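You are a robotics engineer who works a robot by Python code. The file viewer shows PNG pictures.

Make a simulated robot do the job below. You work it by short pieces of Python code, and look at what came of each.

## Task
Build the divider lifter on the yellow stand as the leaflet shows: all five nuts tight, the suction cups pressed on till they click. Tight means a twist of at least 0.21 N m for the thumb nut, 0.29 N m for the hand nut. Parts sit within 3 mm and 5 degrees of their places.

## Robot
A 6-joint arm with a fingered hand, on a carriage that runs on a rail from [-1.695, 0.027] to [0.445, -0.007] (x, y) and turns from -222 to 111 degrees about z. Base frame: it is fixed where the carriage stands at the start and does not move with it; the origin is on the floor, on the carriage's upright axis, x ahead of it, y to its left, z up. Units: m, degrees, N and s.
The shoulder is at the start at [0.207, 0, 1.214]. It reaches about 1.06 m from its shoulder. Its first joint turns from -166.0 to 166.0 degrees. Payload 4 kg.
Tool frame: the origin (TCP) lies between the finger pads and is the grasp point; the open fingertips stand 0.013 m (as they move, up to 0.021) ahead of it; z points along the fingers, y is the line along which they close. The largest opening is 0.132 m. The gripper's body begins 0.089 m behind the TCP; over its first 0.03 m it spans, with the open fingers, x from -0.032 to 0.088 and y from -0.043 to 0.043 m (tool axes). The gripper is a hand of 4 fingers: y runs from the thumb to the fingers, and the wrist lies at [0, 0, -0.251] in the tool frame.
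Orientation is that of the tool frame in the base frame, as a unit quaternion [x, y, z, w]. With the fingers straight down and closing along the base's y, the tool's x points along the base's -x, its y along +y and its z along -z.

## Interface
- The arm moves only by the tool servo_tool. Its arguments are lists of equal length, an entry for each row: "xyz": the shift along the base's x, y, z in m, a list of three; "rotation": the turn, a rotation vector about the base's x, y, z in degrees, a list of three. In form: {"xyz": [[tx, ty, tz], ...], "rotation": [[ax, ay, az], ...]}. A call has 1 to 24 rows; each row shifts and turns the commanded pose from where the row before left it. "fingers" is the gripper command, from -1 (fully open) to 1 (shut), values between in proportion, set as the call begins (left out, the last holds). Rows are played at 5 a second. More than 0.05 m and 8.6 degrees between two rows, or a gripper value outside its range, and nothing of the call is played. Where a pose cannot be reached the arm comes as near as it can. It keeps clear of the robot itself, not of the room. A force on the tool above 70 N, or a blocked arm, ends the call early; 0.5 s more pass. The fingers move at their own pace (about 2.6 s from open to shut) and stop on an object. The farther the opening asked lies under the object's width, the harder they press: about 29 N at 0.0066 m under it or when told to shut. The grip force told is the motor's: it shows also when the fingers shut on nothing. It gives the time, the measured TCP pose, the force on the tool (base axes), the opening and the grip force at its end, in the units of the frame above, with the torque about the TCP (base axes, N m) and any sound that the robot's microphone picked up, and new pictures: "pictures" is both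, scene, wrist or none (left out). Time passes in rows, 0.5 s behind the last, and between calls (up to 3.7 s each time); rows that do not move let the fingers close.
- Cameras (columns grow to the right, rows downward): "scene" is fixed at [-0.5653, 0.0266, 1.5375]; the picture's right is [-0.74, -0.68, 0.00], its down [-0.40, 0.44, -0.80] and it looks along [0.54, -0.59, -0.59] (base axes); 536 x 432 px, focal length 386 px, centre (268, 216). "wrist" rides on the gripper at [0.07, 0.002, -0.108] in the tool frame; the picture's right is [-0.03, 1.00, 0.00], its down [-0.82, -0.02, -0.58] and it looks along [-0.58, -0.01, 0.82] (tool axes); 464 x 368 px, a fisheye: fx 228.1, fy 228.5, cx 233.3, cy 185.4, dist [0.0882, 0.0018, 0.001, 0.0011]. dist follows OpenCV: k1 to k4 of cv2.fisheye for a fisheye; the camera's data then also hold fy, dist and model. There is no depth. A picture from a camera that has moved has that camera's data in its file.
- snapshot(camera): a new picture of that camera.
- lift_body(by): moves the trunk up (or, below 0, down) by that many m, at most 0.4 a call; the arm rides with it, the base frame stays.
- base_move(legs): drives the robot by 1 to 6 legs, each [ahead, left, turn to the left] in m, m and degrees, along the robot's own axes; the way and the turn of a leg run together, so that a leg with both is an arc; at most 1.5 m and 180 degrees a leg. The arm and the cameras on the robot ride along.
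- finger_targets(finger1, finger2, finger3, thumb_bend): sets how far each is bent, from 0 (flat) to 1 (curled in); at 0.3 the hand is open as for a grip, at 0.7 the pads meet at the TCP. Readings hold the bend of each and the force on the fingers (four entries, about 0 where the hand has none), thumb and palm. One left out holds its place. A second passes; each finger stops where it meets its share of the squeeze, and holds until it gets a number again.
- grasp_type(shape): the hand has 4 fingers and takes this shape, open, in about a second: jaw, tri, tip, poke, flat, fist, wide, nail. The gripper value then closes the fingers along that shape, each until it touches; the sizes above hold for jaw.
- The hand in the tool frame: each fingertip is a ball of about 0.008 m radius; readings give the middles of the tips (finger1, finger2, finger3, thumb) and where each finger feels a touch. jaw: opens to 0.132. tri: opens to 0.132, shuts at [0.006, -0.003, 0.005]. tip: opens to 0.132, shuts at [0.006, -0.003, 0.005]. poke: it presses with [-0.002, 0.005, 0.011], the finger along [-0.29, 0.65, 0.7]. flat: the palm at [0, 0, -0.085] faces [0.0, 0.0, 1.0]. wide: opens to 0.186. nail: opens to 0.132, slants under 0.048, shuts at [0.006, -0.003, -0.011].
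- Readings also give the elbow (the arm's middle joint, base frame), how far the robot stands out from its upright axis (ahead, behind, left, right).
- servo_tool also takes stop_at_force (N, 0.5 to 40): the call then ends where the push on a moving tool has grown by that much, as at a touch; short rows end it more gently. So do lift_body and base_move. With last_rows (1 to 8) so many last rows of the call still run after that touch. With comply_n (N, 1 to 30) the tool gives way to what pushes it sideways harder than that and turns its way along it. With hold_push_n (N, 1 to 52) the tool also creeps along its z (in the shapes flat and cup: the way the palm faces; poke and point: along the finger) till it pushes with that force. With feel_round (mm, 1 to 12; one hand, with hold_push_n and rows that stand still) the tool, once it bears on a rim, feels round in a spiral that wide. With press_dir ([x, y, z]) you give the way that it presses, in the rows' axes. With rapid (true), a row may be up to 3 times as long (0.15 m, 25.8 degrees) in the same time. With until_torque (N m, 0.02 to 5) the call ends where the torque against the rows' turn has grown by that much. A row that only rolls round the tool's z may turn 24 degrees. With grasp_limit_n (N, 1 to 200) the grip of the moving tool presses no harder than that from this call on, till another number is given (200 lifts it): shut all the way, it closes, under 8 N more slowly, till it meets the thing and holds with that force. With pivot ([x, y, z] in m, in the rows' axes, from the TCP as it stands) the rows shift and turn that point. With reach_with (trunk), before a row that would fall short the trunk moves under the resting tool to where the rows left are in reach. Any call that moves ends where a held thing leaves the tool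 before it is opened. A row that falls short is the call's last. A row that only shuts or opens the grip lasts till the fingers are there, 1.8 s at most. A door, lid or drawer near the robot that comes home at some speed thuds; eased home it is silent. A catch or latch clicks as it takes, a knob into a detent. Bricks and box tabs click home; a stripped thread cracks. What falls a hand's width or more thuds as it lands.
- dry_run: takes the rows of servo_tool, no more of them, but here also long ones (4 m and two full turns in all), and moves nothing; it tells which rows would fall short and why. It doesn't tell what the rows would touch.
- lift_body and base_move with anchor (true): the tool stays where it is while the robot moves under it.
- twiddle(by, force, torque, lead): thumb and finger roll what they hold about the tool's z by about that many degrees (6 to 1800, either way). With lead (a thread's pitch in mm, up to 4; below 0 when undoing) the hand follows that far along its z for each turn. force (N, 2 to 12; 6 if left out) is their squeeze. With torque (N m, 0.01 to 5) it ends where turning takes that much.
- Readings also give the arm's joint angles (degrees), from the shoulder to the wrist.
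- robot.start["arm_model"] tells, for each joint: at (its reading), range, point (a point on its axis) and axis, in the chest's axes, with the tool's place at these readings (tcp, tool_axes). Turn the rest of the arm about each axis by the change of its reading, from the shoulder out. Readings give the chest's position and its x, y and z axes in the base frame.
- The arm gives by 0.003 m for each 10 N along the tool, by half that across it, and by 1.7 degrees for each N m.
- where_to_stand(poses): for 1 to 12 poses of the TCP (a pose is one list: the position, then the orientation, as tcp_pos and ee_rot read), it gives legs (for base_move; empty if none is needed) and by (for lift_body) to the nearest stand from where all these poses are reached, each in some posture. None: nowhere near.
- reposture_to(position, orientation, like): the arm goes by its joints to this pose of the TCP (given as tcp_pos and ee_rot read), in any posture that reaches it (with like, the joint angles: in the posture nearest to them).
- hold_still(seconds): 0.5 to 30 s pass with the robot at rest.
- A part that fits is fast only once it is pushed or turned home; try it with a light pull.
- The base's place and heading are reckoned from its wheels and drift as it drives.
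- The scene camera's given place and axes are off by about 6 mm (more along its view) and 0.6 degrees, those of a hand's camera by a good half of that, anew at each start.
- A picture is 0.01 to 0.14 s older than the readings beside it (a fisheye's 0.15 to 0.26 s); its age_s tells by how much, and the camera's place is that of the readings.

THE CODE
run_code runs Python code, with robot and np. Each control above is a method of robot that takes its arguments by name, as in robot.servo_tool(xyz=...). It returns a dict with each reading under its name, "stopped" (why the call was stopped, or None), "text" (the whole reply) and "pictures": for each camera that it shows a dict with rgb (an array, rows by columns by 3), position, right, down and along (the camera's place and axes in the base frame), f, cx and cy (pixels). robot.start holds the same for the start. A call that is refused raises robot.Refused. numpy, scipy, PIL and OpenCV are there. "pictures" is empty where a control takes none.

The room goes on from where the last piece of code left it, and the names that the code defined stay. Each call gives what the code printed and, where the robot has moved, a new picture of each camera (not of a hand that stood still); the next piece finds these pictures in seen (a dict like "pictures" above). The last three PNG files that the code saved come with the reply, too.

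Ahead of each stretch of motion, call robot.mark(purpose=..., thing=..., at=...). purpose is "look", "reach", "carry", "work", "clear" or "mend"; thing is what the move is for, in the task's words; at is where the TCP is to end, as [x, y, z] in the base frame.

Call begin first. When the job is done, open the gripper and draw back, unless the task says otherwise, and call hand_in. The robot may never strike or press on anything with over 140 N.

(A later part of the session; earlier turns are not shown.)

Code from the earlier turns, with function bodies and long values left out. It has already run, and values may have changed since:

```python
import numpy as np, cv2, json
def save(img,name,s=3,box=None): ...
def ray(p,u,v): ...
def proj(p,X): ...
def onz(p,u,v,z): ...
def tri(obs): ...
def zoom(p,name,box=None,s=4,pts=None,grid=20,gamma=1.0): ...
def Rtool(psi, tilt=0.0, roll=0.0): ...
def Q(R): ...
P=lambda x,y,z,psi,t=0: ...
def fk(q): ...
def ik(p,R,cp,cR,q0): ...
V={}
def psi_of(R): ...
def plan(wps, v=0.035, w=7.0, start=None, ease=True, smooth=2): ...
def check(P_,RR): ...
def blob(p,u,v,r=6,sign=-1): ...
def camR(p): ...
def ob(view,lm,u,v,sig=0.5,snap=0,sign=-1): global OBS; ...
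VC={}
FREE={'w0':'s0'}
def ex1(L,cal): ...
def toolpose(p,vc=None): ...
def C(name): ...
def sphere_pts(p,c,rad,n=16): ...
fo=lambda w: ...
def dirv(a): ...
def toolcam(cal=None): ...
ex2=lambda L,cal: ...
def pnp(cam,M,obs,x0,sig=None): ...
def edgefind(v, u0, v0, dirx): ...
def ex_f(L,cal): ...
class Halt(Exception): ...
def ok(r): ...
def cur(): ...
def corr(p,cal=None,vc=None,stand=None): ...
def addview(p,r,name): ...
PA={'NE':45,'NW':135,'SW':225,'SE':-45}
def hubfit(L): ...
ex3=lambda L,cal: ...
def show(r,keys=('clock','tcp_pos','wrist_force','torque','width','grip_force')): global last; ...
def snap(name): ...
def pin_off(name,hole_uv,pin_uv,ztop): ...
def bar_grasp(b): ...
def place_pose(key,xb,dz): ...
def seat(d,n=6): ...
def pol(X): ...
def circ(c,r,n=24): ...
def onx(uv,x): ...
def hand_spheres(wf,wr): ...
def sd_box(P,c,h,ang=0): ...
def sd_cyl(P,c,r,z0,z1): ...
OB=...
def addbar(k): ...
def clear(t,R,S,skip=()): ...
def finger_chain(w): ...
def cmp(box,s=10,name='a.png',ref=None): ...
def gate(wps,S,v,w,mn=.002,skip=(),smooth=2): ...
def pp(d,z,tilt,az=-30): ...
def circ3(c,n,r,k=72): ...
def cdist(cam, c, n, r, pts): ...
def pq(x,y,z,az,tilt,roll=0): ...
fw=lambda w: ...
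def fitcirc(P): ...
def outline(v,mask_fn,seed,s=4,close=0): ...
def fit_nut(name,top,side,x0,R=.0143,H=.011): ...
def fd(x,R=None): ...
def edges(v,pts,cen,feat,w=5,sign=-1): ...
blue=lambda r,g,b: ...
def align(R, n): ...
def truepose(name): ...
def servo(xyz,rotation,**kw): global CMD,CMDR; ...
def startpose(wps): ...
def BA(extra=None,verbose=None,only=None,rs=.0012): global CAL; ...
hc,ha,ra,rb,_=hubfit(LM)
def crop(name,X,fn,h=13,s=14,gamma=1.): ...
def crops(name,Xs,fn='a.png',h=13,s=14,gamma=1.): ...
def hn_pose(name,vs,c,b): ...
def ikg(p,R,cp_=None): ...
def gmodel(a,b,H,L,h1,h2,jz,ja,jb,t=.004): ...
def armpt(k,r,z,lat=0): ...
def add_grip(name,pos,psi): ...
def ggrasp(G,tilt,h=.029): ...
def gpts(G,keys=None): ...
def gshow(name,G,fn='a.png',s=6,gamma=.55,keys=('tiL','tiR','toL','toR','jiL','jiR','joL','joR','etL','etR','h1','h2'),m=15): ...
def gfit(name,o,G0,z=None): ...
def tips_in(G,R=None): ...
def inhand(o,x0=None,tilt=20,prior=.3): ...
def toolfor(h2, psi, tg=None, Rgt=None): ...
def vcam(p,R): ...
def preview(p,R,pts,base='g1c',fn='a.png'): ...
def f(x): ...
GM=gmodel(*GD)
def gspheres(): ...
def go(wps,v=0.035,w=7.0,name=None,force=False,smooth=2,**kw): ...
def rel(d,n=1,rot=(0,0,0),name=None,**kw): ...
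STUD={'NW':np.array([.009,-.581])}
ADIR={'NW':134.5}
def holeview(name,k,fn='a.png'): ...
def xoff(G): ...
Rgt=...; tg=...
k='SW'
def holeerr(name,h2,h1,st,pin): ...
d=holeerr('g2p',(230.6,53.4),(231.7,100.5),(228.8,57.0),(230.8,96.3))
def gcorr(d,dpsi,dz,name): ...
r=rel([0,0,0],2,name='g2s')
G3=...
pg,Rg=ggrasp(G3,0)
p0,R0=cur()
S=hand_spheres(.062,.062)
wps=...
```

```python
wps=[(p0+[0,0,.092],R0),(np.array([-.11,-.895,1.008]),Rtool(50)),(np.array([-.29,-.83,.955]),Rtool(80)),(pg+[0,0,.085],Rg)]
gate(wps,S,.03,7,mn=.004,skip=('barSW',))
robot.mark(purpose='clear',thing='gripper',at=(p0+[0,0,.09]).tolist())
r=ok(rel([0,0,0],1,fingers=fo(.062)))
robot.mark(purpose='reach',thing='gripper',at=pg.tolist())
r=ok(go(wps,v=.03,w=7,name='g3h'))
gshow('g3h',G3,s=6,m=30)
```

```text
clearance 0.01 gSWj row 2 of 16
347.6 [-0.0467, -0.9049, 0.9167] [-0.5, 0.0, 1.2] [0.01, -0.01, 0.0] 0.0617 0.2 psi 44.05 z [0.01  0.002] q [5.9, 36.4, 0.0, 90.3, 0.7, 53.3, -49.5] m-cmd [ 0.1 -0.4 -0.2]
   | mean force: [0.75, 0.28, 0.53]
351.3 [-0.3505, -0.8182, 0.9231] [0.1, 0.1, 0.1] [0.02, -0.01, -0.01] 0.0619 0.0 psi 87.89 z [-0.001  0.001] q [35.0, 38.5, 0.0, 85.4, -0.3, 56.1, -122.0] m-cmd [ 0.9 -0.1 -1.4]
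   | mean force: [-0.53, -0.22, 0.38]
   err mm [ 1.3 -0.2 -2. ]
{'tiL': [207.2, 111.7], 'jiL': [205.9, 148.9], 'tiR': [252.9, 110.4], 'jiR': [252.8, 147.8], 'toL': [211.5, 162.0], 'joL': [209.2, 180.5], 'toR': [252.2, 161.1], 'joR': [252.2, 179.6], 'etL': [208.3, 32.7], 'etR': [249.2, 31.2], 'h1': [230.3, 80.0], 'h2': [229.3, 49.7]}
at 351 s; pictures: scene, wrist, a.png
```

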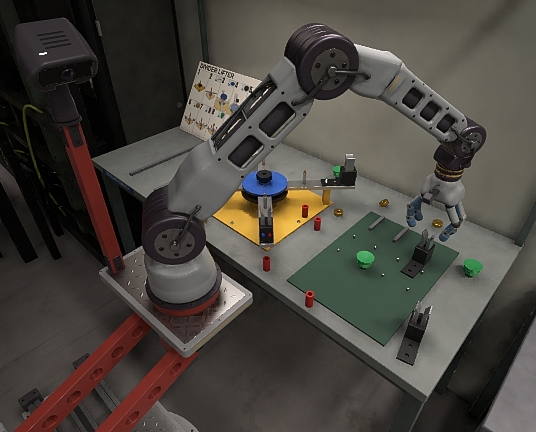

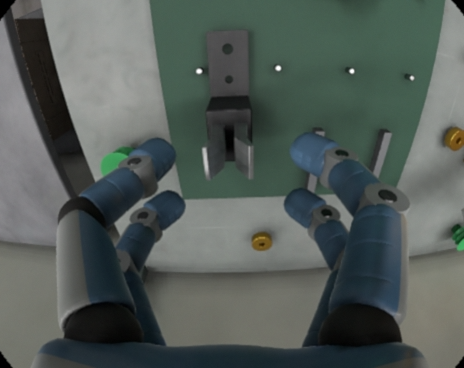

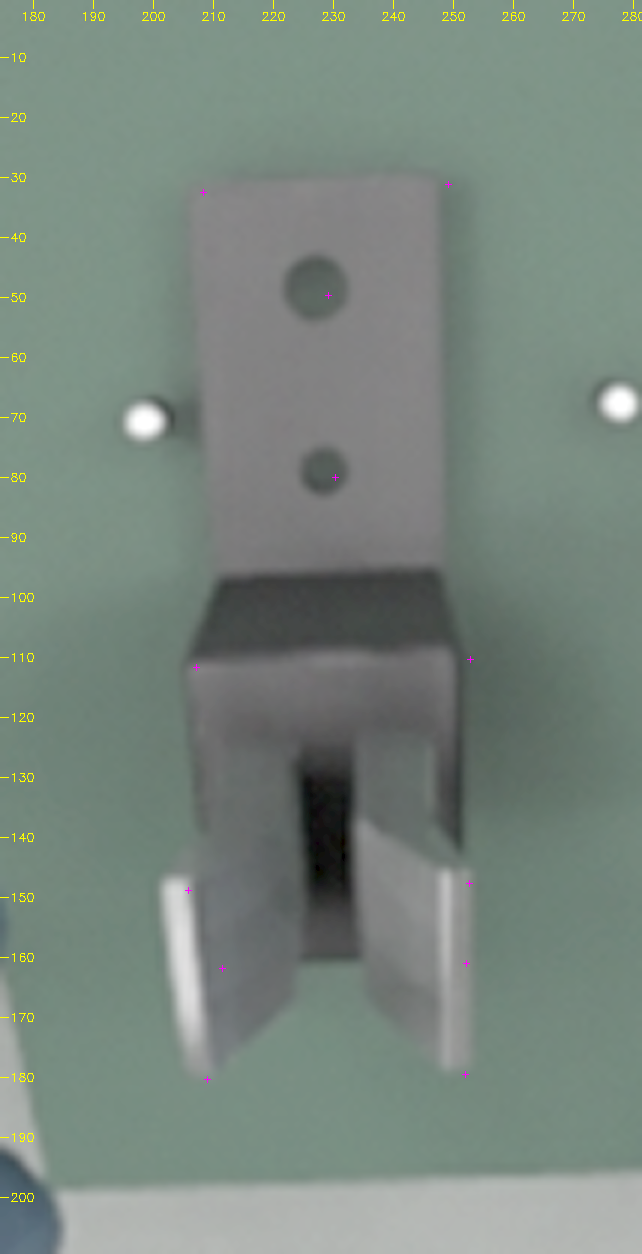

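```python
G3n=gfit('g3h',dict(tiL=(205.5,110.5),tiR=(251.2,108.7),jiL=(204,146.8),jiR=(250.3,145.3),joL=(208,179.7),joR=(250,178.7),h1=(228.4,79),h2=(227.1,48.5),etL=(206,31),etR=(247.5,29.5)),G3,z=.806)
c=C('g3h'); print('nut4',onz(c,261.5,242,.816),'nut3',onz(c,455,139,.816))
pg,Rg=ggrasp(G3n,0)
r=ok(go([(pg,Rg)],v=.018,name='g3g'))
gshow('g3g',G3n,s=4)
```

```text
G [-0.3529 -0.8167  0.8067] 88.6 res [-0.1 -0.1 -0.1  0.  -0.3  0.6  0.4  0.6 -0.7 -0.5  0.5 -0.7  0.3 -0.3  0.3 -0.1  0.2  0.4 -0.4  0.1  0.3]
nut4 [-0.3211 -0.9912  0.816 ] nut3 [-0.074  -0.8377  0.816 ]
353.2 [-0.3517, -0.8166, 0.8413] [-0.3, 0.9, 0.1] [0.02, 0.02, -0.03] 0.0619 0.2 psi 88.38 z [-0.006  0.003] q [35.3, 44.4, 0.0, 88.3, -0.4, 47.3, -122.6] m-cmd [1.2 0.  0.3]
   | mean force: [-0.1, -0.27, -0.22]
   err mm [1.2 0.1 1.1]
{'tiL': [189.7, 165.6], 'jiL': [182.7, 259.2], 'tiR': [265.7, 163.9], 'jiR': [269.0, 258.6], 'toL': [200.6, 232.5], 'joL': [193.3, 293.3], 'toR': [261.3, 231.6], 'joR': [264.2, 292.9], 'etL': [193.0, 29.9], 'etR': [258.4, 27.4], 'h1': [228.4, 103.5], 'h2': [226.6, 56.7]}
at 353 s; pictures: scene, wrist, a.png
```

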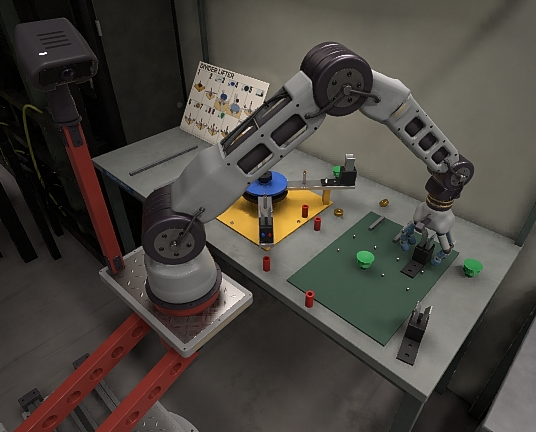

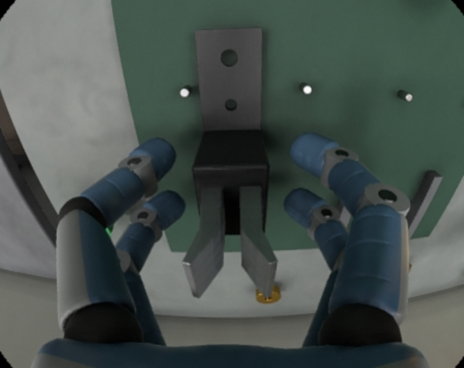

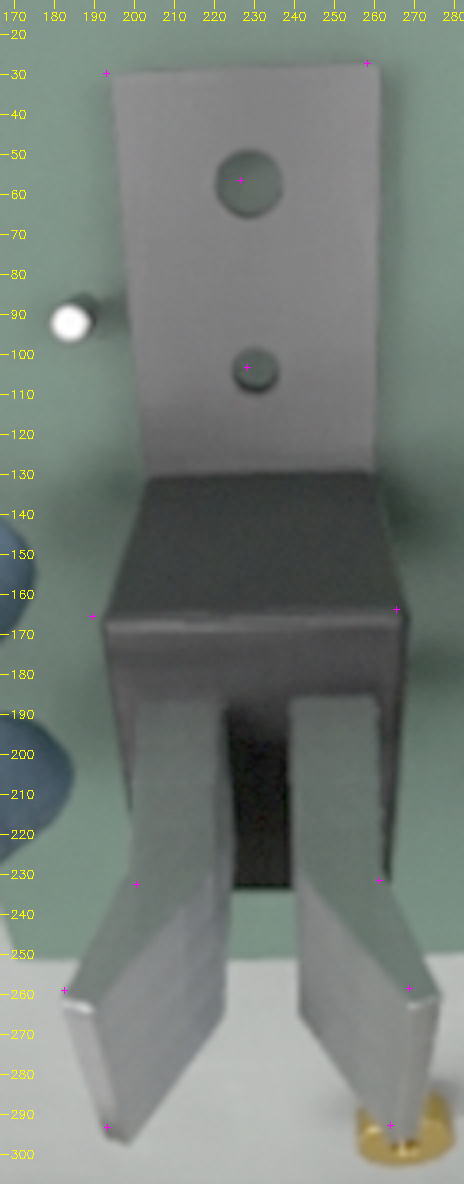

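```python
G3g=gfit('g3g',dict(tiL=(191.8,167.2),tiR=(269,165.3),jiL=(186,262),jiR=(273,261),h1=(230.3,104),h2=(228.7,57.4),etL=(194.5,29.7),etR=(261.5,27.3)),G3n)
tips_in(G3g); e=xoff(G3g)
def gclose(G,name):
    e=xoff(G); d=-(e[0]+.0004)*dirv(np.degrees(G[3])) if abs(e[0]+.0004)>.001 else np.zeros(3)
    if abs(e[0])>.004 or abs(e[1])>.003: raise Halt('off')
    r=servo([d.tolist()]+[[0,0,0]]*6,[[0,0,0]]*7,fingers=1); ok(show(r)); snap(name)
    zoom(V[name],'a.png',(170,10,300,300),4,grid=10,gamma=.55)
gclose(G3g,'g3c')
```

```text
G [-0.3517 -0.8168  0.8077] 88.63 res [ 0.2 -0.2 -0.3 -0.1 -0.   0.1  0.1  0.2  0.2  0.1  0.1 -0.4  0.5  0.2 -0.7  0.2  0.5]
tip pair 0.018 [18.3 -0.  29.1]
tip pair -0.018 [-17.7   0.1  29. ]
355.8 [-0.3523, -0.8174, 0.8412] [-0.6, -0.1, -0.5] [-0.03, 0.03, 0.01] 0.033 29.0 psi 88.38 z [-0.006  0.003] q [35.3, 44.5, 0.0, 88.3, -0.3, 47.3, -122.6] m-cmd [ 0.6 -0.8  0.2]
   | mean force: [-0.04, 0.0, 0.11]
   | touch: [[0.0179, 0.0182, 0.0038], [-0.0179, 0.018, 0.0041], [-0.0183, -0.0182, 0.0035], [0.0189, -0.0184, 0.0042]]
at 356 s; pictures: scene, wrist, a.png
```

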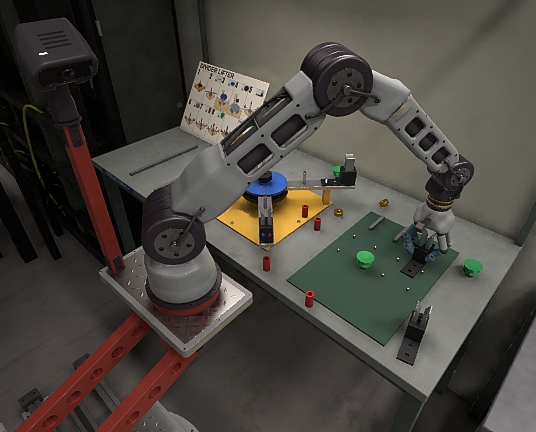

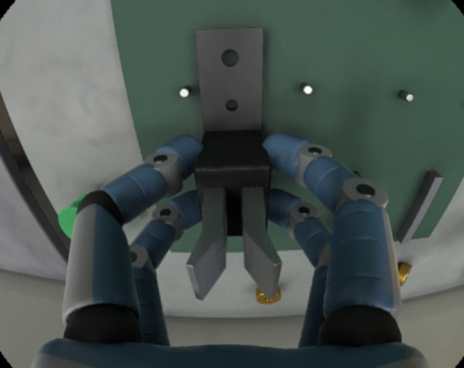

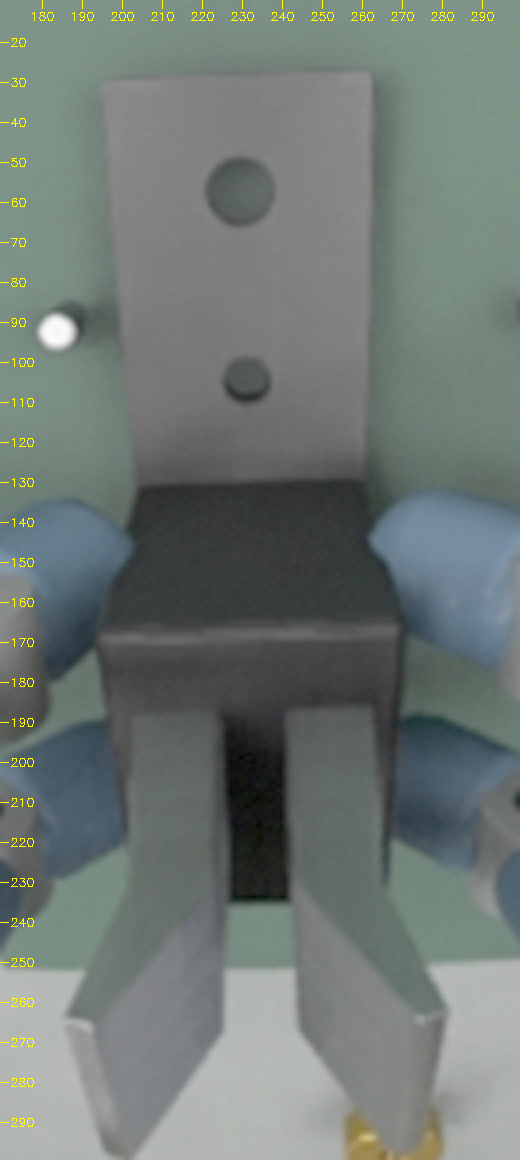

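```python
tg,Rgt=inhand(dict(tiL=(193.7,168),tiR=(270.7,166),jiL=(189.5,264),jiR=(277.3,262.5),h1=(231.2,104.2),h2=(229.7,57.3),etL=(195.3,29.7),etR=(262.3,27.3)),tilt=0,prior=2)
for n in('g3b','g3j'): OB.pop(n,None)
k='SE'; STUD[k]=armpt(k,.1953,0)[:2]; ADIR[k]=PA[k]+ha
ph,Rh=toolfor(np.r_[STUD[k],.909],ADIR[k]+180); print(ph)
S=np.vstack([hand_spheres(.031,.031),gspheres()])
p0,R0=cur()
wps=[(p0+[0,0,.06],R0),(np.array([-.2,-.80,.975]),Rtool(94)),(np.array([.05,-.805,.99]),Rtool(106)),(np.array([.25,-.86,.985]),Rtool(126)),(ph+[0,0,.014],Rh),(ph,Rh)]
gate(wps,S,.038,8,mn=.004,skip=('table',))
robot.mark(purpose='carry',thing='gripper',at=(ph-[0,0,.027]).tolist())
r=ok(go(wps,v=.038,w=8,name='g3p'))
holeview('g3p',k)
```

```text
in hand: d mm [-0.8  0.1  0.1] rot [ 0.36  0.01 -0.22] res [-0.  -0.1  0.1 -0.1 -0.1  0.2 -0.3  0.   0.2  0.1  0.1 -0.3  0.5  0.  -0.3  0.2]
[ 0.3252 -0.9084  0.9426]
clearance 0.006 studSE row 22 of 23
361.5 [0.324, -0.9082, 0.943] [0.6, -0.3, -2.1] [-0.01, -0.02, 0.03] 0.033 29.0 psi 133.84 z [0.008 0.003] q [-26.6, 45.4, 0.0, 69.0, 0.5, 65.6, -106.6] m-cmd [-0.9  0.1 -0.1]
   | mean force: [-0.4, -0.22, -2.15]
   | touch: [[0.018, 0.0175, 0.0044], [-0.0187, 0.018, 0.0039], [-0.0176, -0.0182, 0.004], [0.0179, -0.0177, 0.0042]]
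   err mm [-1.2  0.2  0.4]
hole bottom [ 0.2795 -0.8617  0.9092] off mm [-1.   0.2] psi 134.06762863770678 tilt [-0.1808  0.0589]
at 361 s; pictures: scene, wrist, a.png
```

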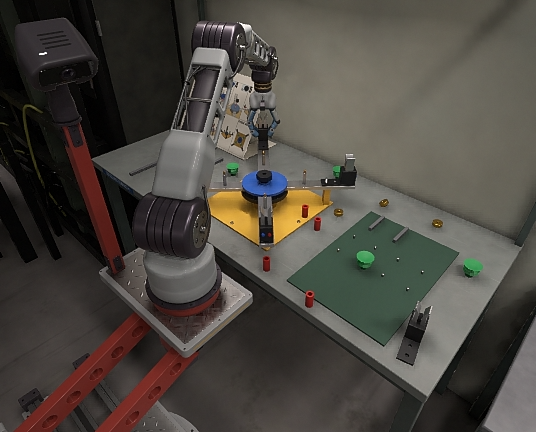

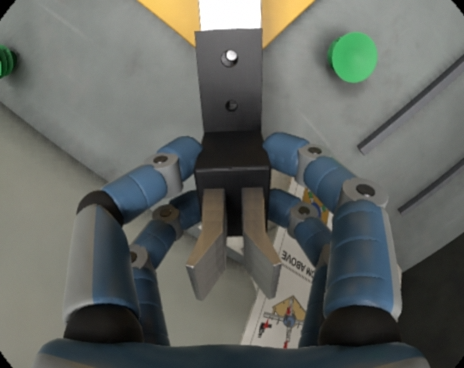

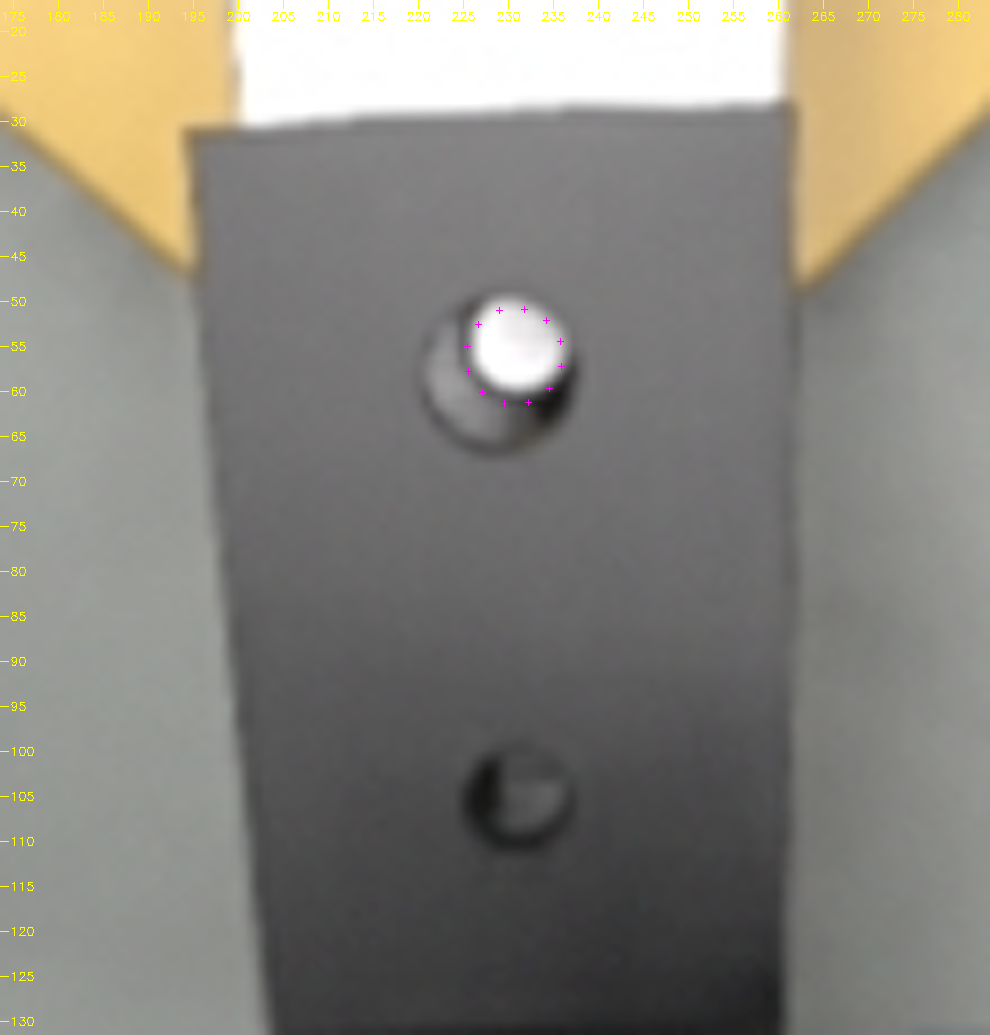

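```python
d=holeerr('g3p',(229.0,58.0),(231,105),(231.3,54.4),None)
c=C('g3p'); p,R=cur(); zt=(p+R@(tg+Rgt@GM['h2']))[2]
v=onz(c,229,58,zt)-onz(c,231,105,zt); gp=np.degrees(np.arctan2(v[1],v[0])); print('gripper dir',gp,'hub dir',np.degrees(np.arctan2(*(hc-onz(c,231.3,54.4,.9))[1::-1])))
print('cup1',onz(c,355.5,57.5,.838))
STUD[k]=onz(c,231.3,54.4,.9)[:2]
gcorr(d,float(np.clip(134.2-gp,-1,1)),-.005,'g3q'); holeview('g3q',k)
```

```text
hole top z 0.913164610591272 stud [ 0.28   -0.8609  0.9   ] d2 mm [0.1 1.7]
gripper dir 134.5129353799451 hub dir 134.3326782582635
cup1 [ 0.3615 -0.7846  0.838 ]
362.3 [0.325, -0.9078, 0.9377] [0.2, -0.3, -1.8] [0.0, -0.02, 0.01] 0.033 28.7 psi 133.84 z [0.008 0.003] q [-26.7, 45.5, 0.0, 69.5, 0.5, 64.8, -106.4] m-cmd [ 0.3 -0.9 -0.4]
   | mean force: [-0.01, -0.19, -1.83]
   | touch: [[0.0183, 0.0174, 0.0041], [-0.018, 0.0176, 0.0038], [-0.0172, -0.0177, 0.0045], [0.0181, -0.0178, 0.0043]]
hole bottom [ 0.2805 -0.8613  0.9039] off mm [ 0.5 -0.4] psi 134.06762863770678 tilt [-0.1808  0.0589]
at 362 s; pictures: scene, wrist, a.png
```

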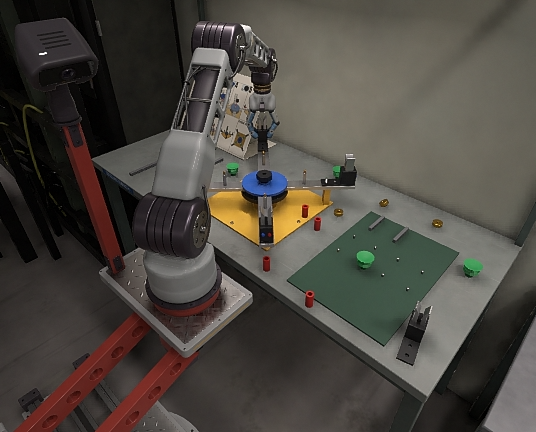

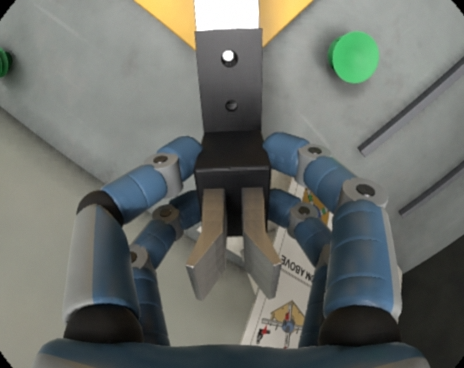

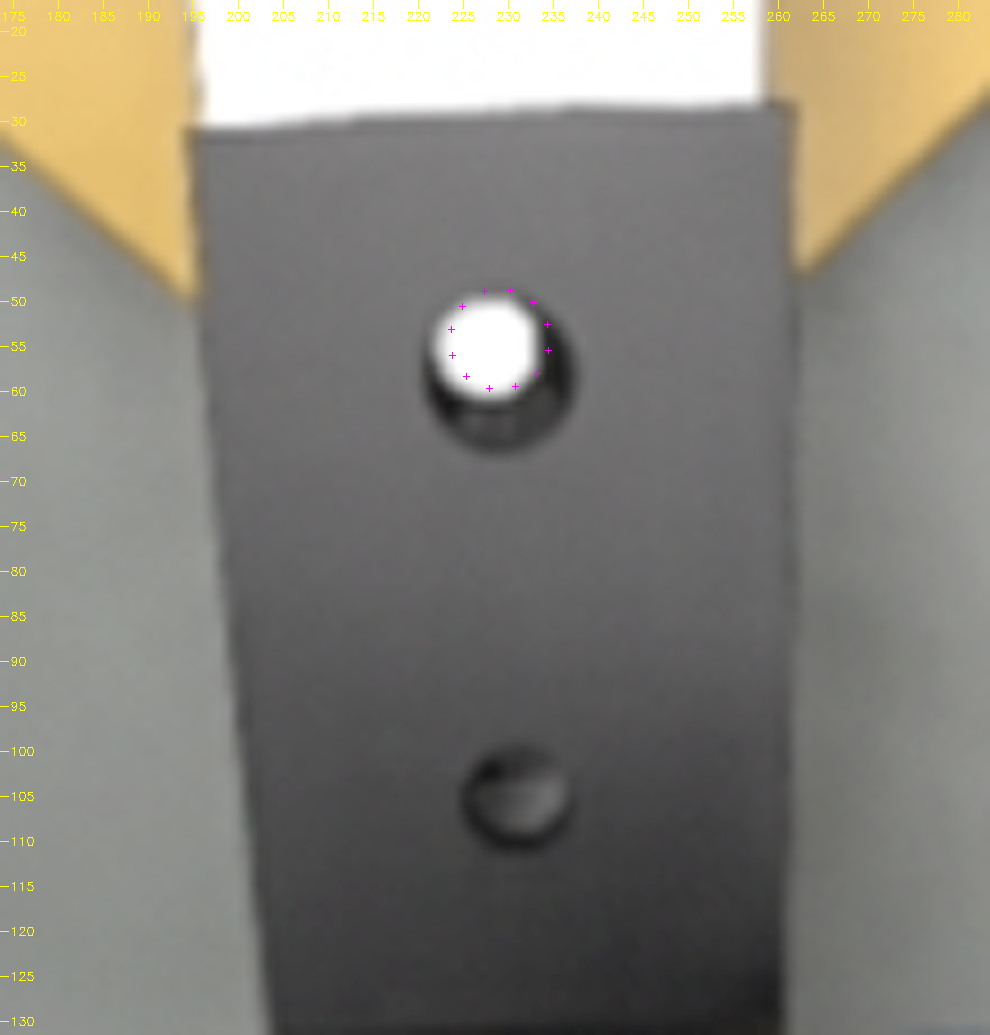

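```python
d=holeerr('g3q',(229.0,58.0),(231,105),(227.5,55.2),None)
r=servo([[d[0]*.8,d[1]*.8,-.002]]+[[0,0,-.003]]*8,[[0,0,0]]*9,stop_at_force=7); show(r)
r=rel([0,0,0],2,name='g3s'); holeview('g3s',k)
```

```text
hole top z 0.907864610591272 stud [ 0.2797 -0.8619  0.9   ] d2 mm [-1.4  0.1]
364.8 [0.3228, -0.9062, 0.9168] [0.5, 0.7, -0.1] [0.05, 0.06, -0.02] 0.0332 28.3 psi 133.84 z [0.005 0.002] q [-26.6, 46.6, 0.0, 70.9, 0.4, 62.5, -106.5] m-cmd [ 0.2 -0.6  0. ]
   | touch: [[0.0183, 0.0178, 0.0043], [-0.0178, 0.018, 0.0032], [-0.0178, -0.0177, 0.0037], [0.0192, -0.0187, 0.0038]]
   | stopped in row 9: the force on the tool changed by as much as was asked; the commanded pose now lies on the row's line, as far along as the tool got
365.3 [0.3228, -0.9062, 0.9168] [0.3, -1.4, 0.1] [0.03, 0.09, 0.0] 0.0332 28.8 psi 133.84 z [0.005 0.002] q [-26.6, 46.6, 0.0, 70.9, 0.4, 62.5, -106.5] m-cmd [ 0.2 -0.6  0. ]
   | mean force: [0.61, -0.29, -0.07]
   | touch: [[0.0186, 0.0183, 0.0038], [-0.0179, 0.0176, 0.0038], [-0.0175, -0.018, 0.004], [0.0184, -0.0184, 0.0037]]
hole bottom [ 0.2782 -0.8597  0.883 ] off mm [-1.8  1.2] psi 134.06798896779958 tilt [-0.0305  0.1194]
at 365 s; pictures: scene, wrist, a.png
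```

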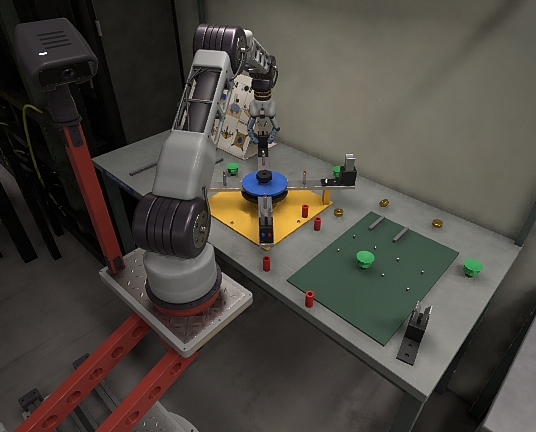

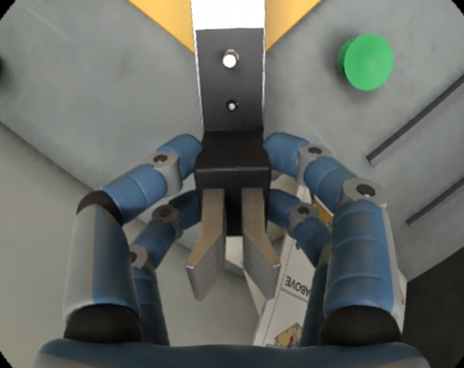

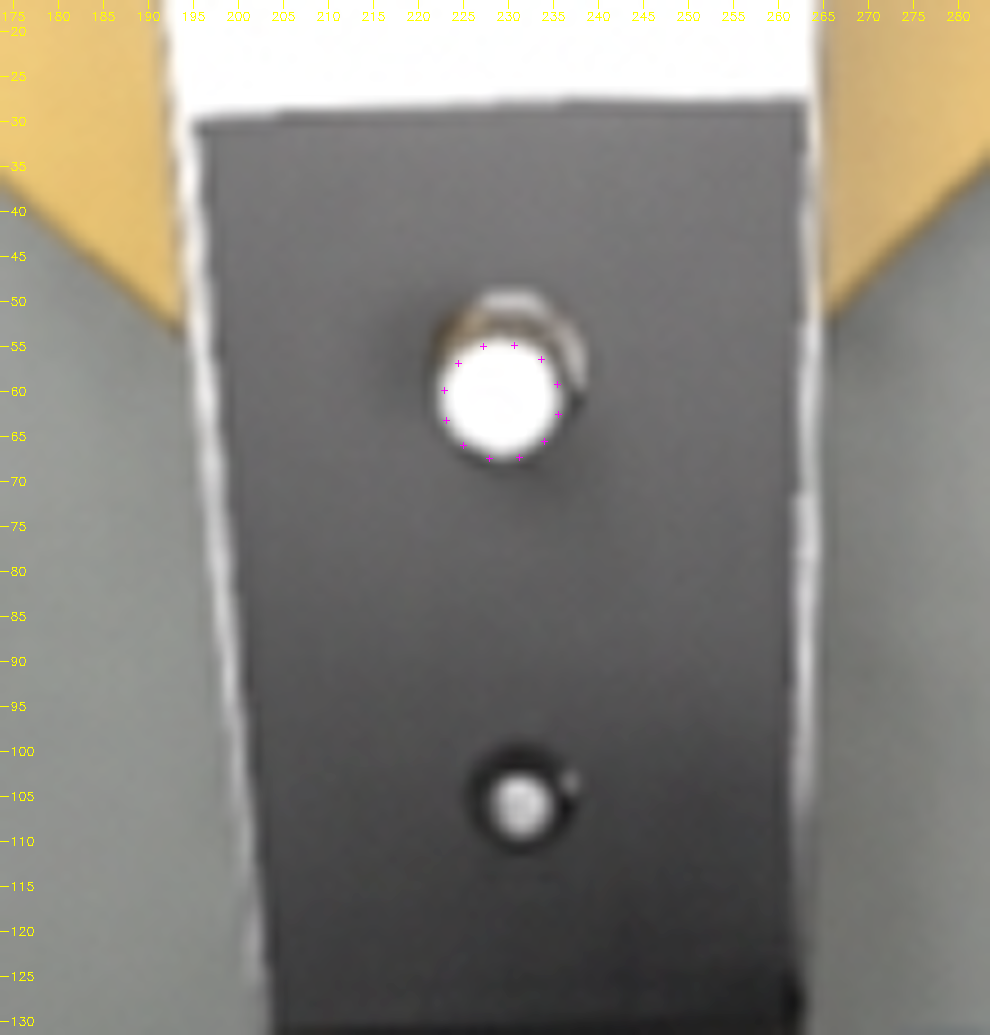

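```python
STUD['SE']=np.array([.2799,-.8612])
add_grip('gSE',np.r_[STUD['SE']+.0653*dirv(-45.8)[:2],.882],134.2)
G4=np.array([-.45,-.583,.8,np.radians(105)])
gshow('g2h',G4,fn='a.png',s=9,keys=('etL','etR','h1','h2','ebR','ebL'),m=25)
V['S2']=addview(seen['scene'],last,'S2'); VC['S2']=VC['S'].copy(); FREE['S2']=FREE['S']
gshow('S2',G4,fn='b.png',s=10,keys=('tiL','tiR','toL','toR','jiL','jiR','joL','joR','etL','etR','h1','h2'))
```

```text
{'ebL': [446.6, 55.0], 'etL': [449.2, 55.5], 'ebR': [426.4, 73.2], 'etR': [428.8, 73.9], 'h1': [424.5, 32.0], 'h2': [434.3, 53.1]}
{'tiL': [426.7, 331.4], 'jiL': [431.4, 314.0], 'tiR': [409.9, 325.1], 'jiR': [417.1, 308.9], 'toL': [430.2, 316.4], 'joL': [433.2, 306.1], 'toR': [413.9, 310.6], 'joR': [419.1, 301.2], 'etL': [416.5, 365.9], 'etR': [399.6, 358.9], 'h1': [412.0, 346.6], 'h2': [409.5, 356.5]}
at 365 s; pictures: a.png, b.png
```

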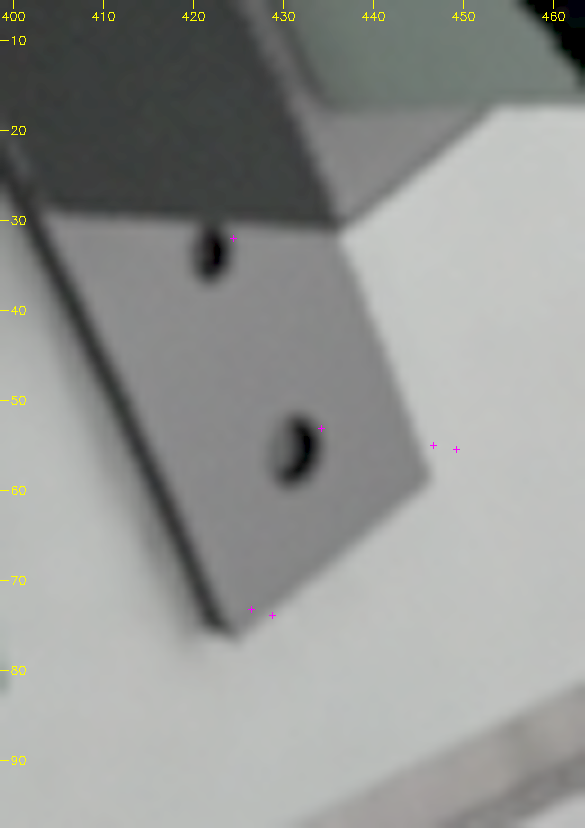

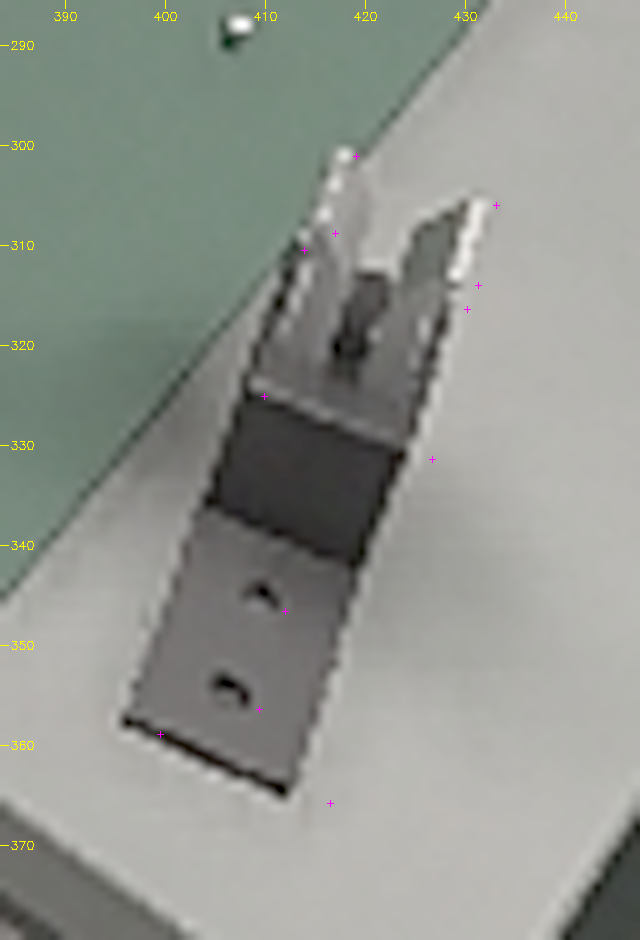

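```python
Ga=gfit('g2h',dict(etL=(446.6,59),etR=(424.7,76.7),ebR=(421,75.5),h1=(421.6,33.7),h2=(431.2,55.7),tiL=(436.5,31.5)),G4,z=.8)
Gb=gfit('S2',dict(tiL=(424.3,330.3),tiR=(407.8,324),etL=(412.8,364.2),etR=(395.6,357),h1=(409.4,345),h2=(406.3,354.6),joR=(418,301),joL=(431.3,305.5),jiL=(429.3,313.3)),G4,z=.8)
G4=.5*(Ga+Gb); G4[2]=.801
add_grip('g4',G4[:3],np.degrees(G4[3]))
pg,Rg=ggrasp(G4,-10)
print(ikg(pg,Rg),ikg(armpt('NE',.26,.915),Rtool(224.2,-10)))
p0,R0=cur(); S=hand_spheres(.062,.062)
wps=[(p0+[0,0,.095],R0),(np.array([.24,-.84,1.015]),Rtool(132)),(np.array([-.05,-.72,1.0]),Rtool(120,-4)),(np.array([-.36,-.605,.96]),Rtool(107,-9)),(pg+[0,0,.087],Rg)]
gate(wps,S,.04,7,mn=.004,skip=('barSE',))
robot.mark(purpose='clear',thing='gripper',at=(p0+[0,0,.09]).tolist())
r=ok(rel([0,0,0],1,fingers=fo(.062)))
robot.mark(purpose='reach',thing='gripper',at=pg.tolist())
r=ok(go(wps,v=.04,w=7,name='g4h'))
gshow('g4h',G4,s=6,m=30)
```

```text
G [-0.4294 -0.5679  0.7902] 122.9 res [-3.5 -4.8  2.7  1.9  4.2  2.3 -7.7 10.1 -3.1  2.7  7.6 -9.6 -4.9]
G [-0.4462 -0.5828  0.7998] 102.06 res [ 0.   0.3 -0.  -0.2 -0.2  0.1  0.4 -0.2  0.   0.3 -0.1  0.3 -0.3 -0.8  0.3  0.1 -0.1 -0.  -0.1]
(array([  54.1,   35.7,    0. ,  108.8,  -15.5,   39. , -153.3]), 0.0) (array([ -58.5,   16.4,    0. ,  126.7,  -14.9,   40.5, -153.1]), 0.0)
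clearance 0.0134 gSEb row 0 of 25
366.7 [0.3235, -0.908, 0.9162] [0.5, -0.5, 0.2] [0.03, 0.04, 0.01] 0.0616 0.0 psi 133.69 z [0.01  0.002] q [-26.6, 46.6, 0.0, 71.0, 0.5, 62.3, -106.6] m-cmd [ 0.9 -2.4 -0.6]
   | mean force: [-0.16, -0.34, 0.45]
372.6 [-0.4361, -0.5756, 0.9214] [-0.1, 0.0, -0.3] [0.03, 0.02, 0.02] 0.0618 0.1 psi 112.70 z [-0.063  0.157] q [54.2, 27.5, 0.0, 106.3, -12.4, 49.5, -157.6] m-cmd [0.8 0.5 0.3]
   | mean force: [-0.62, 0.33, -0.37]
   err mm [ 1.4  0.4 -0. ]
{'tiL': [208.4, 122.7], 'jiL': [206.9, 150.2], 'tiR': [251.1, 121.7], 'jiR': [251.2, 149.2], 'toL': [211.4, 172.7], 'joL': [209.2, 182.8], 'toR': [250.8, 171.9], 'joR': [250.9, 182.1], 'etL': [210.6, 54.7], 'etR': [247.4, 53.7], 'h1': [230.0, 98.3], 'h2': [229.3, 70.3]}
at 373 s; pictures: scene, wrist, a.png
```

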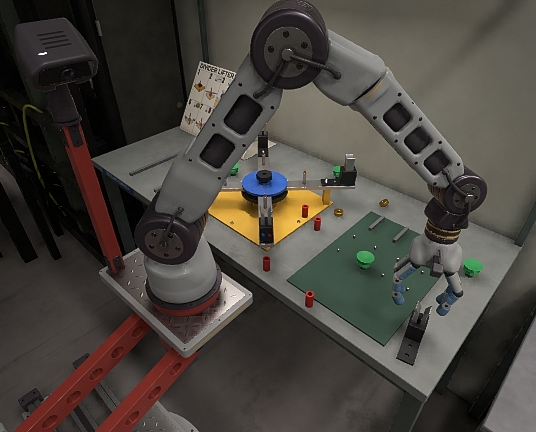

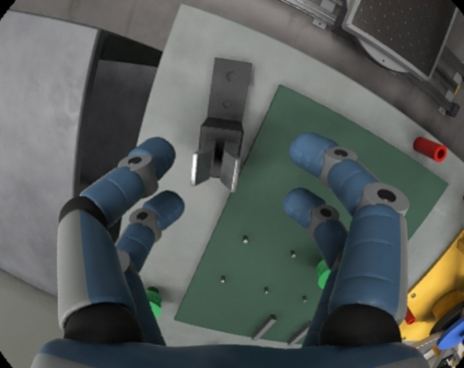

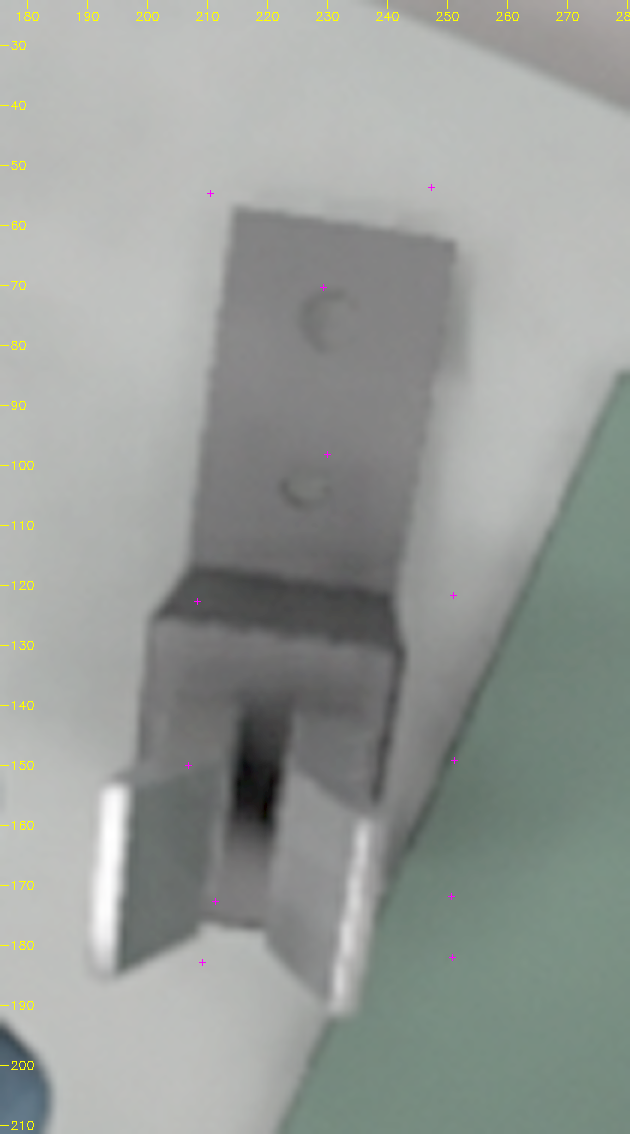

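```python
G4n=gfit('g4h',dict(tiL=(200.5,125),tiR=(243,131),jiL=(194.7,153),jiR=(237,159),joL=(192.5,185),joR=(232.5,191.5),h1=(226.2,103.7),h2=(230.3,75.8),etL=(214.3,57),etR=(251.5,62.7)),Gb,z=.801)
assert abs(np.degrees(G4n[3])-102)<3
add_grip('g4',G4n[:3],np.degrees(G4n[3]))
pg,Rg=ggrasp(G4n,-10)
wps=[(pg+[0,0,.066],Rg),(pg,Rg)]
gate(wps,S,.016,4,mn=.005)
r=ok(go(wps,v=.016,w=4,name='g4g'))
gshow('g4g',G4n,s=4)
```

```text
G [-0.4459 -0.5833  0.8008] 102.44 res [ 0.3 -0.2 -0.4 -0.1 -0.1  0.3  0.9  0.5 -0.7  0.2  0.  -0.6  0.  -0.4  0.   0.   0.4  0.1 -0.6  0.  -0.1]
clearance 0.0097 g4j row 1 of 9
375.0 [-0.4435, -0.5839, 0.8326] [0.2, 0.6, 1.1] [0.0, -0.01, 0.0] 0.0618 0.1 psi 102.74 z [-0.035  0.173] q [54.1, 37.5, 0.0, 105.2, -13.6, 42.4, -145.3] m-cmd [ 1.6  0.1 -1.2]
   | mean force: [0.37, -0.13, -0.4]
   err mm [ 2.3  0.2 -1.7]
{'tiL': [188.3, 154.5], 'jiL': [175.4, 232.5], 'tiR': [265.2, 152.9], 'jiR': [271.9, 231.5], 'toL': [197.1, 233.7], 'joL': [185.9, 284.6], 'toR': [261.8, 232.8], 'joR': [267.0, 284.3], 'etL': [196.3, 37.0], 'etR': [256.2, 35.1], 'h1': [228.0, 106.9], 'h2': [226.8, 61.9]}
at 375 s; pictures: scene, wrist, a.png
```

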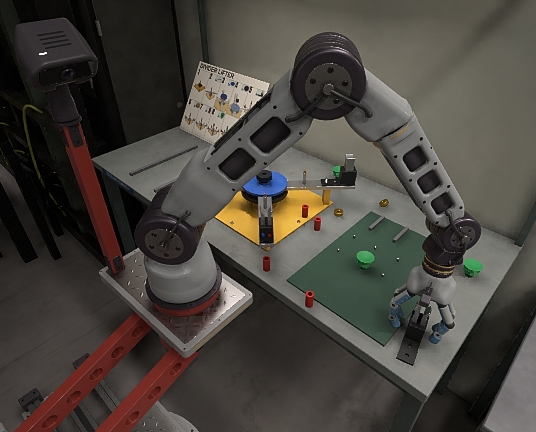

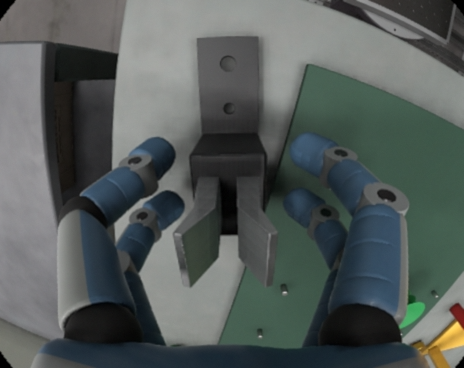

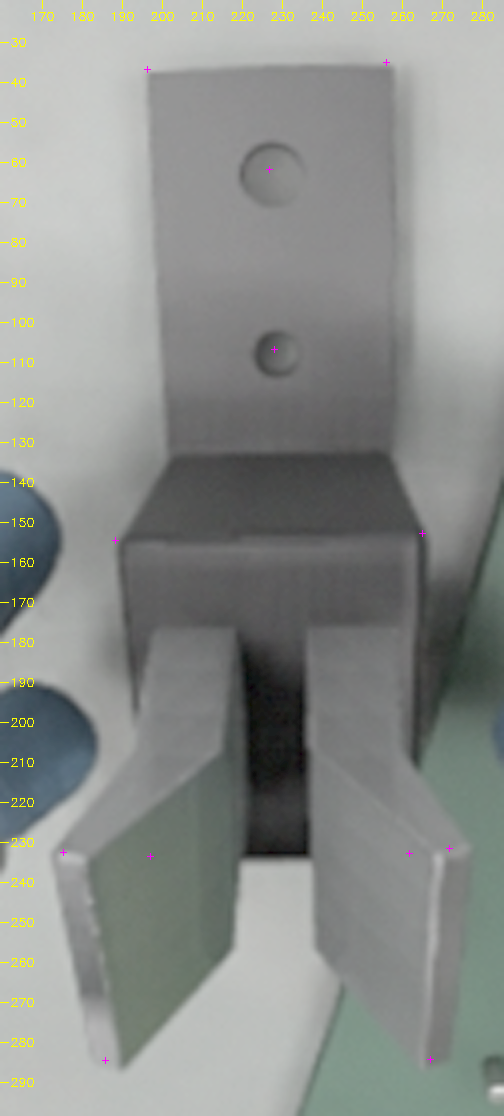

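```python
G4g=gfit('g4g',dict(tiL=(189,155),tiR=(266,153.5),jiL=(177,233),jiR=(272.3,232),joL=(186,285.7),joR=(268,285),h1=(228.5,107.8),h2=(227.4,63),etL=(196.3,37.5),etR=(257.8,36)),G4n)
tips_in(G4g); e=xoff(G4g)
a=np.degrees(G4g[3]); d=-(e[0]+.0006)*dirv(a)-.7*e[1]*dirv(a+90); print(d)
assert np.linalg.norm(d)<.004
r=servo([d.tolist()]+[[0,0,0]]*6,[[0,0,0]]*7,fingers=1); ok(show(r)); snap('g4c')
zoom(V['g4c'],'a.png',(160,20,300,300),4,grid=10,gamma=.55)
```

```text
G [-0.4456 -0.5836  0.8008] 102.32 res [-0.   0.2 -0.2  0.2 -0.5  0.3  0.4  0.5  0.7 -0.6 -0.4 -0.2  0.1 -0.3  0.1 -0.5  0.8 -0.  -0.8 -0.1 -0. ]
tip pair 0.018 [17.8 -1.9 30.6]
tip pair -0.018 [-17.7  -2.1  24.2]
[-0.0012 -0.0009  0.    ]
376.9 [-0.4454, -0.5853, 0.8331] [-0.1, -0.3, 0.5] [0.03, -0.04, -0.02] 0.0314 28.5 psi 102.74 z [-0.035  0.173] q [54.1, 37.6, 0.0, 105.0, -13.6, 42.6, -145.3] m-cmd [ 0.9 -0.3 -0.7]
   | mean force: [-0.03, 0.0, -0.04]
   | touch: [[0.0178, 0.0168, 0.0048], [-0.0177, 0.0185, 0.005], [-0.0169, -0.0181, 0.0036], [0.0181, -0.0182, 0.0047]]
at 377 s; pictures: scene, wrist, a.png
```

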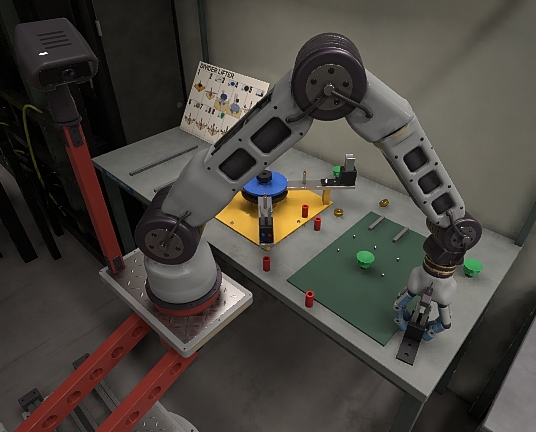

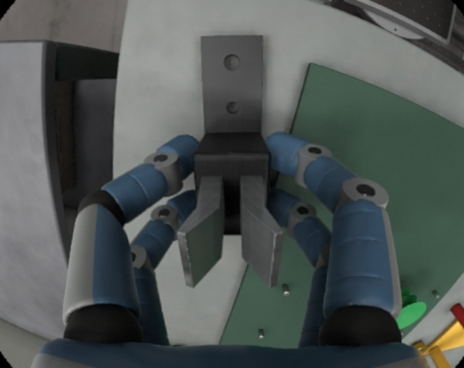

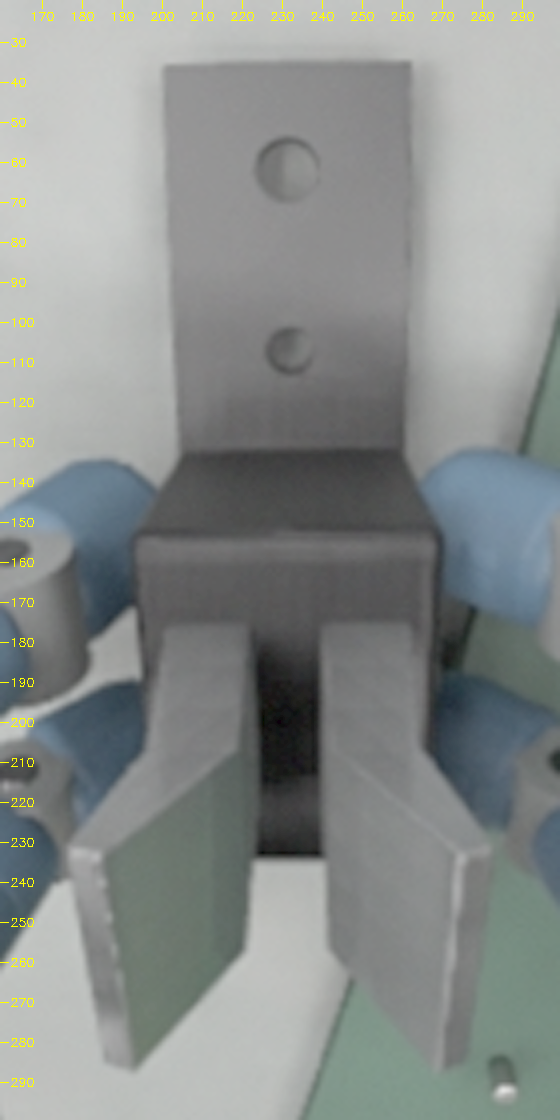

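```python
tg,Rgt=inhand(dict(tiL=(193,153.5),tiR=(270,152.7),jiL=(181,232.3),jiR=(277.5,231.7),joL=(189.5,286),joR=(272,286),h1=(232,107),h2=(231.3,62),etL=(200.4,35.8),etR=(262.2,35)),tilt=-10,prior=2)
for n in('g4b','g4j'): OB.pop(n,None)
k='NE'; STUD[k]=armpt(k,.1953,0)[:2]; ADIR[k]=PA[k]+ha
ph,Rh=toolfor(np.r_[STUD[k],.909],ADIR[k]+180); print(ph)
S=np.vstack([hand_spheres(.031,.031),gspheres()])
p0,R0=cur()
wps=[(p0+[0,0,.05],R0),(np.array([-.27,-.645,.96]),Rtool(122,-10)),(np.array([0,-.67,.99]),Rtool(163,-10)),(np.array([.23,-.61,.985]),Rtool(204,-10)),(ph+[0,0,.016],Rh),(ph,Rh)]
gate(wps,S,.038,8,mn=.004,skip=('table',))
robot.mark(purpose='carry',thing='gripper',at=(ph-[0,0,.027]).tolist())
r=ok(go(wps,v=.038,w=8,name='g4p'))
holeview('g4p',k)
```

```text
in hand: d mm [ 1.4  0.1 -1.5] rot [-0.33 -0.2   0.35] res [-0.4  0.5  0.2  0.3 -0.7  0.2  0.7  0.4  0.3 -0.6  0.  -0.5  0.2 -0.3  0.1 -0.5  0.5  0.4 -1.1 -0.1]
[ 0.3324 -0.5388  0.9407]
clearance 0.006 studNE row 25 of 26
383.0 [0.333, -0.5386, 0.9427] [0.8, -0.1, -3.0] [0.02, -0.02, 0.02] 0.0311 28.8 psi -135.38 z [-0.128 -0.128] q [-59.1, 13.5, 0.0, 125.3, -14.3, 44.7, -154.1] m-cmd [0.5 0.4 1.3]
   | mean force: [0.56, -0.27, -1.93]
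   | touch: [[0.0181, 0.0179, 0.0054], [-0.0181, 0.0181, 0.0038], [-0.0172, -0.0187, 0.004], [0.0179, -0.0181, 0.0049]]
   err mm [0.6 0.2 2. ]
hole bottom [ 0.2847 -0.5855  0.9113] off mm [0.4 0.2] psi -135.76727518109644 tilt [0.3232 0.0199]
at 383 s; pictures: scene, wrist, a.png
```

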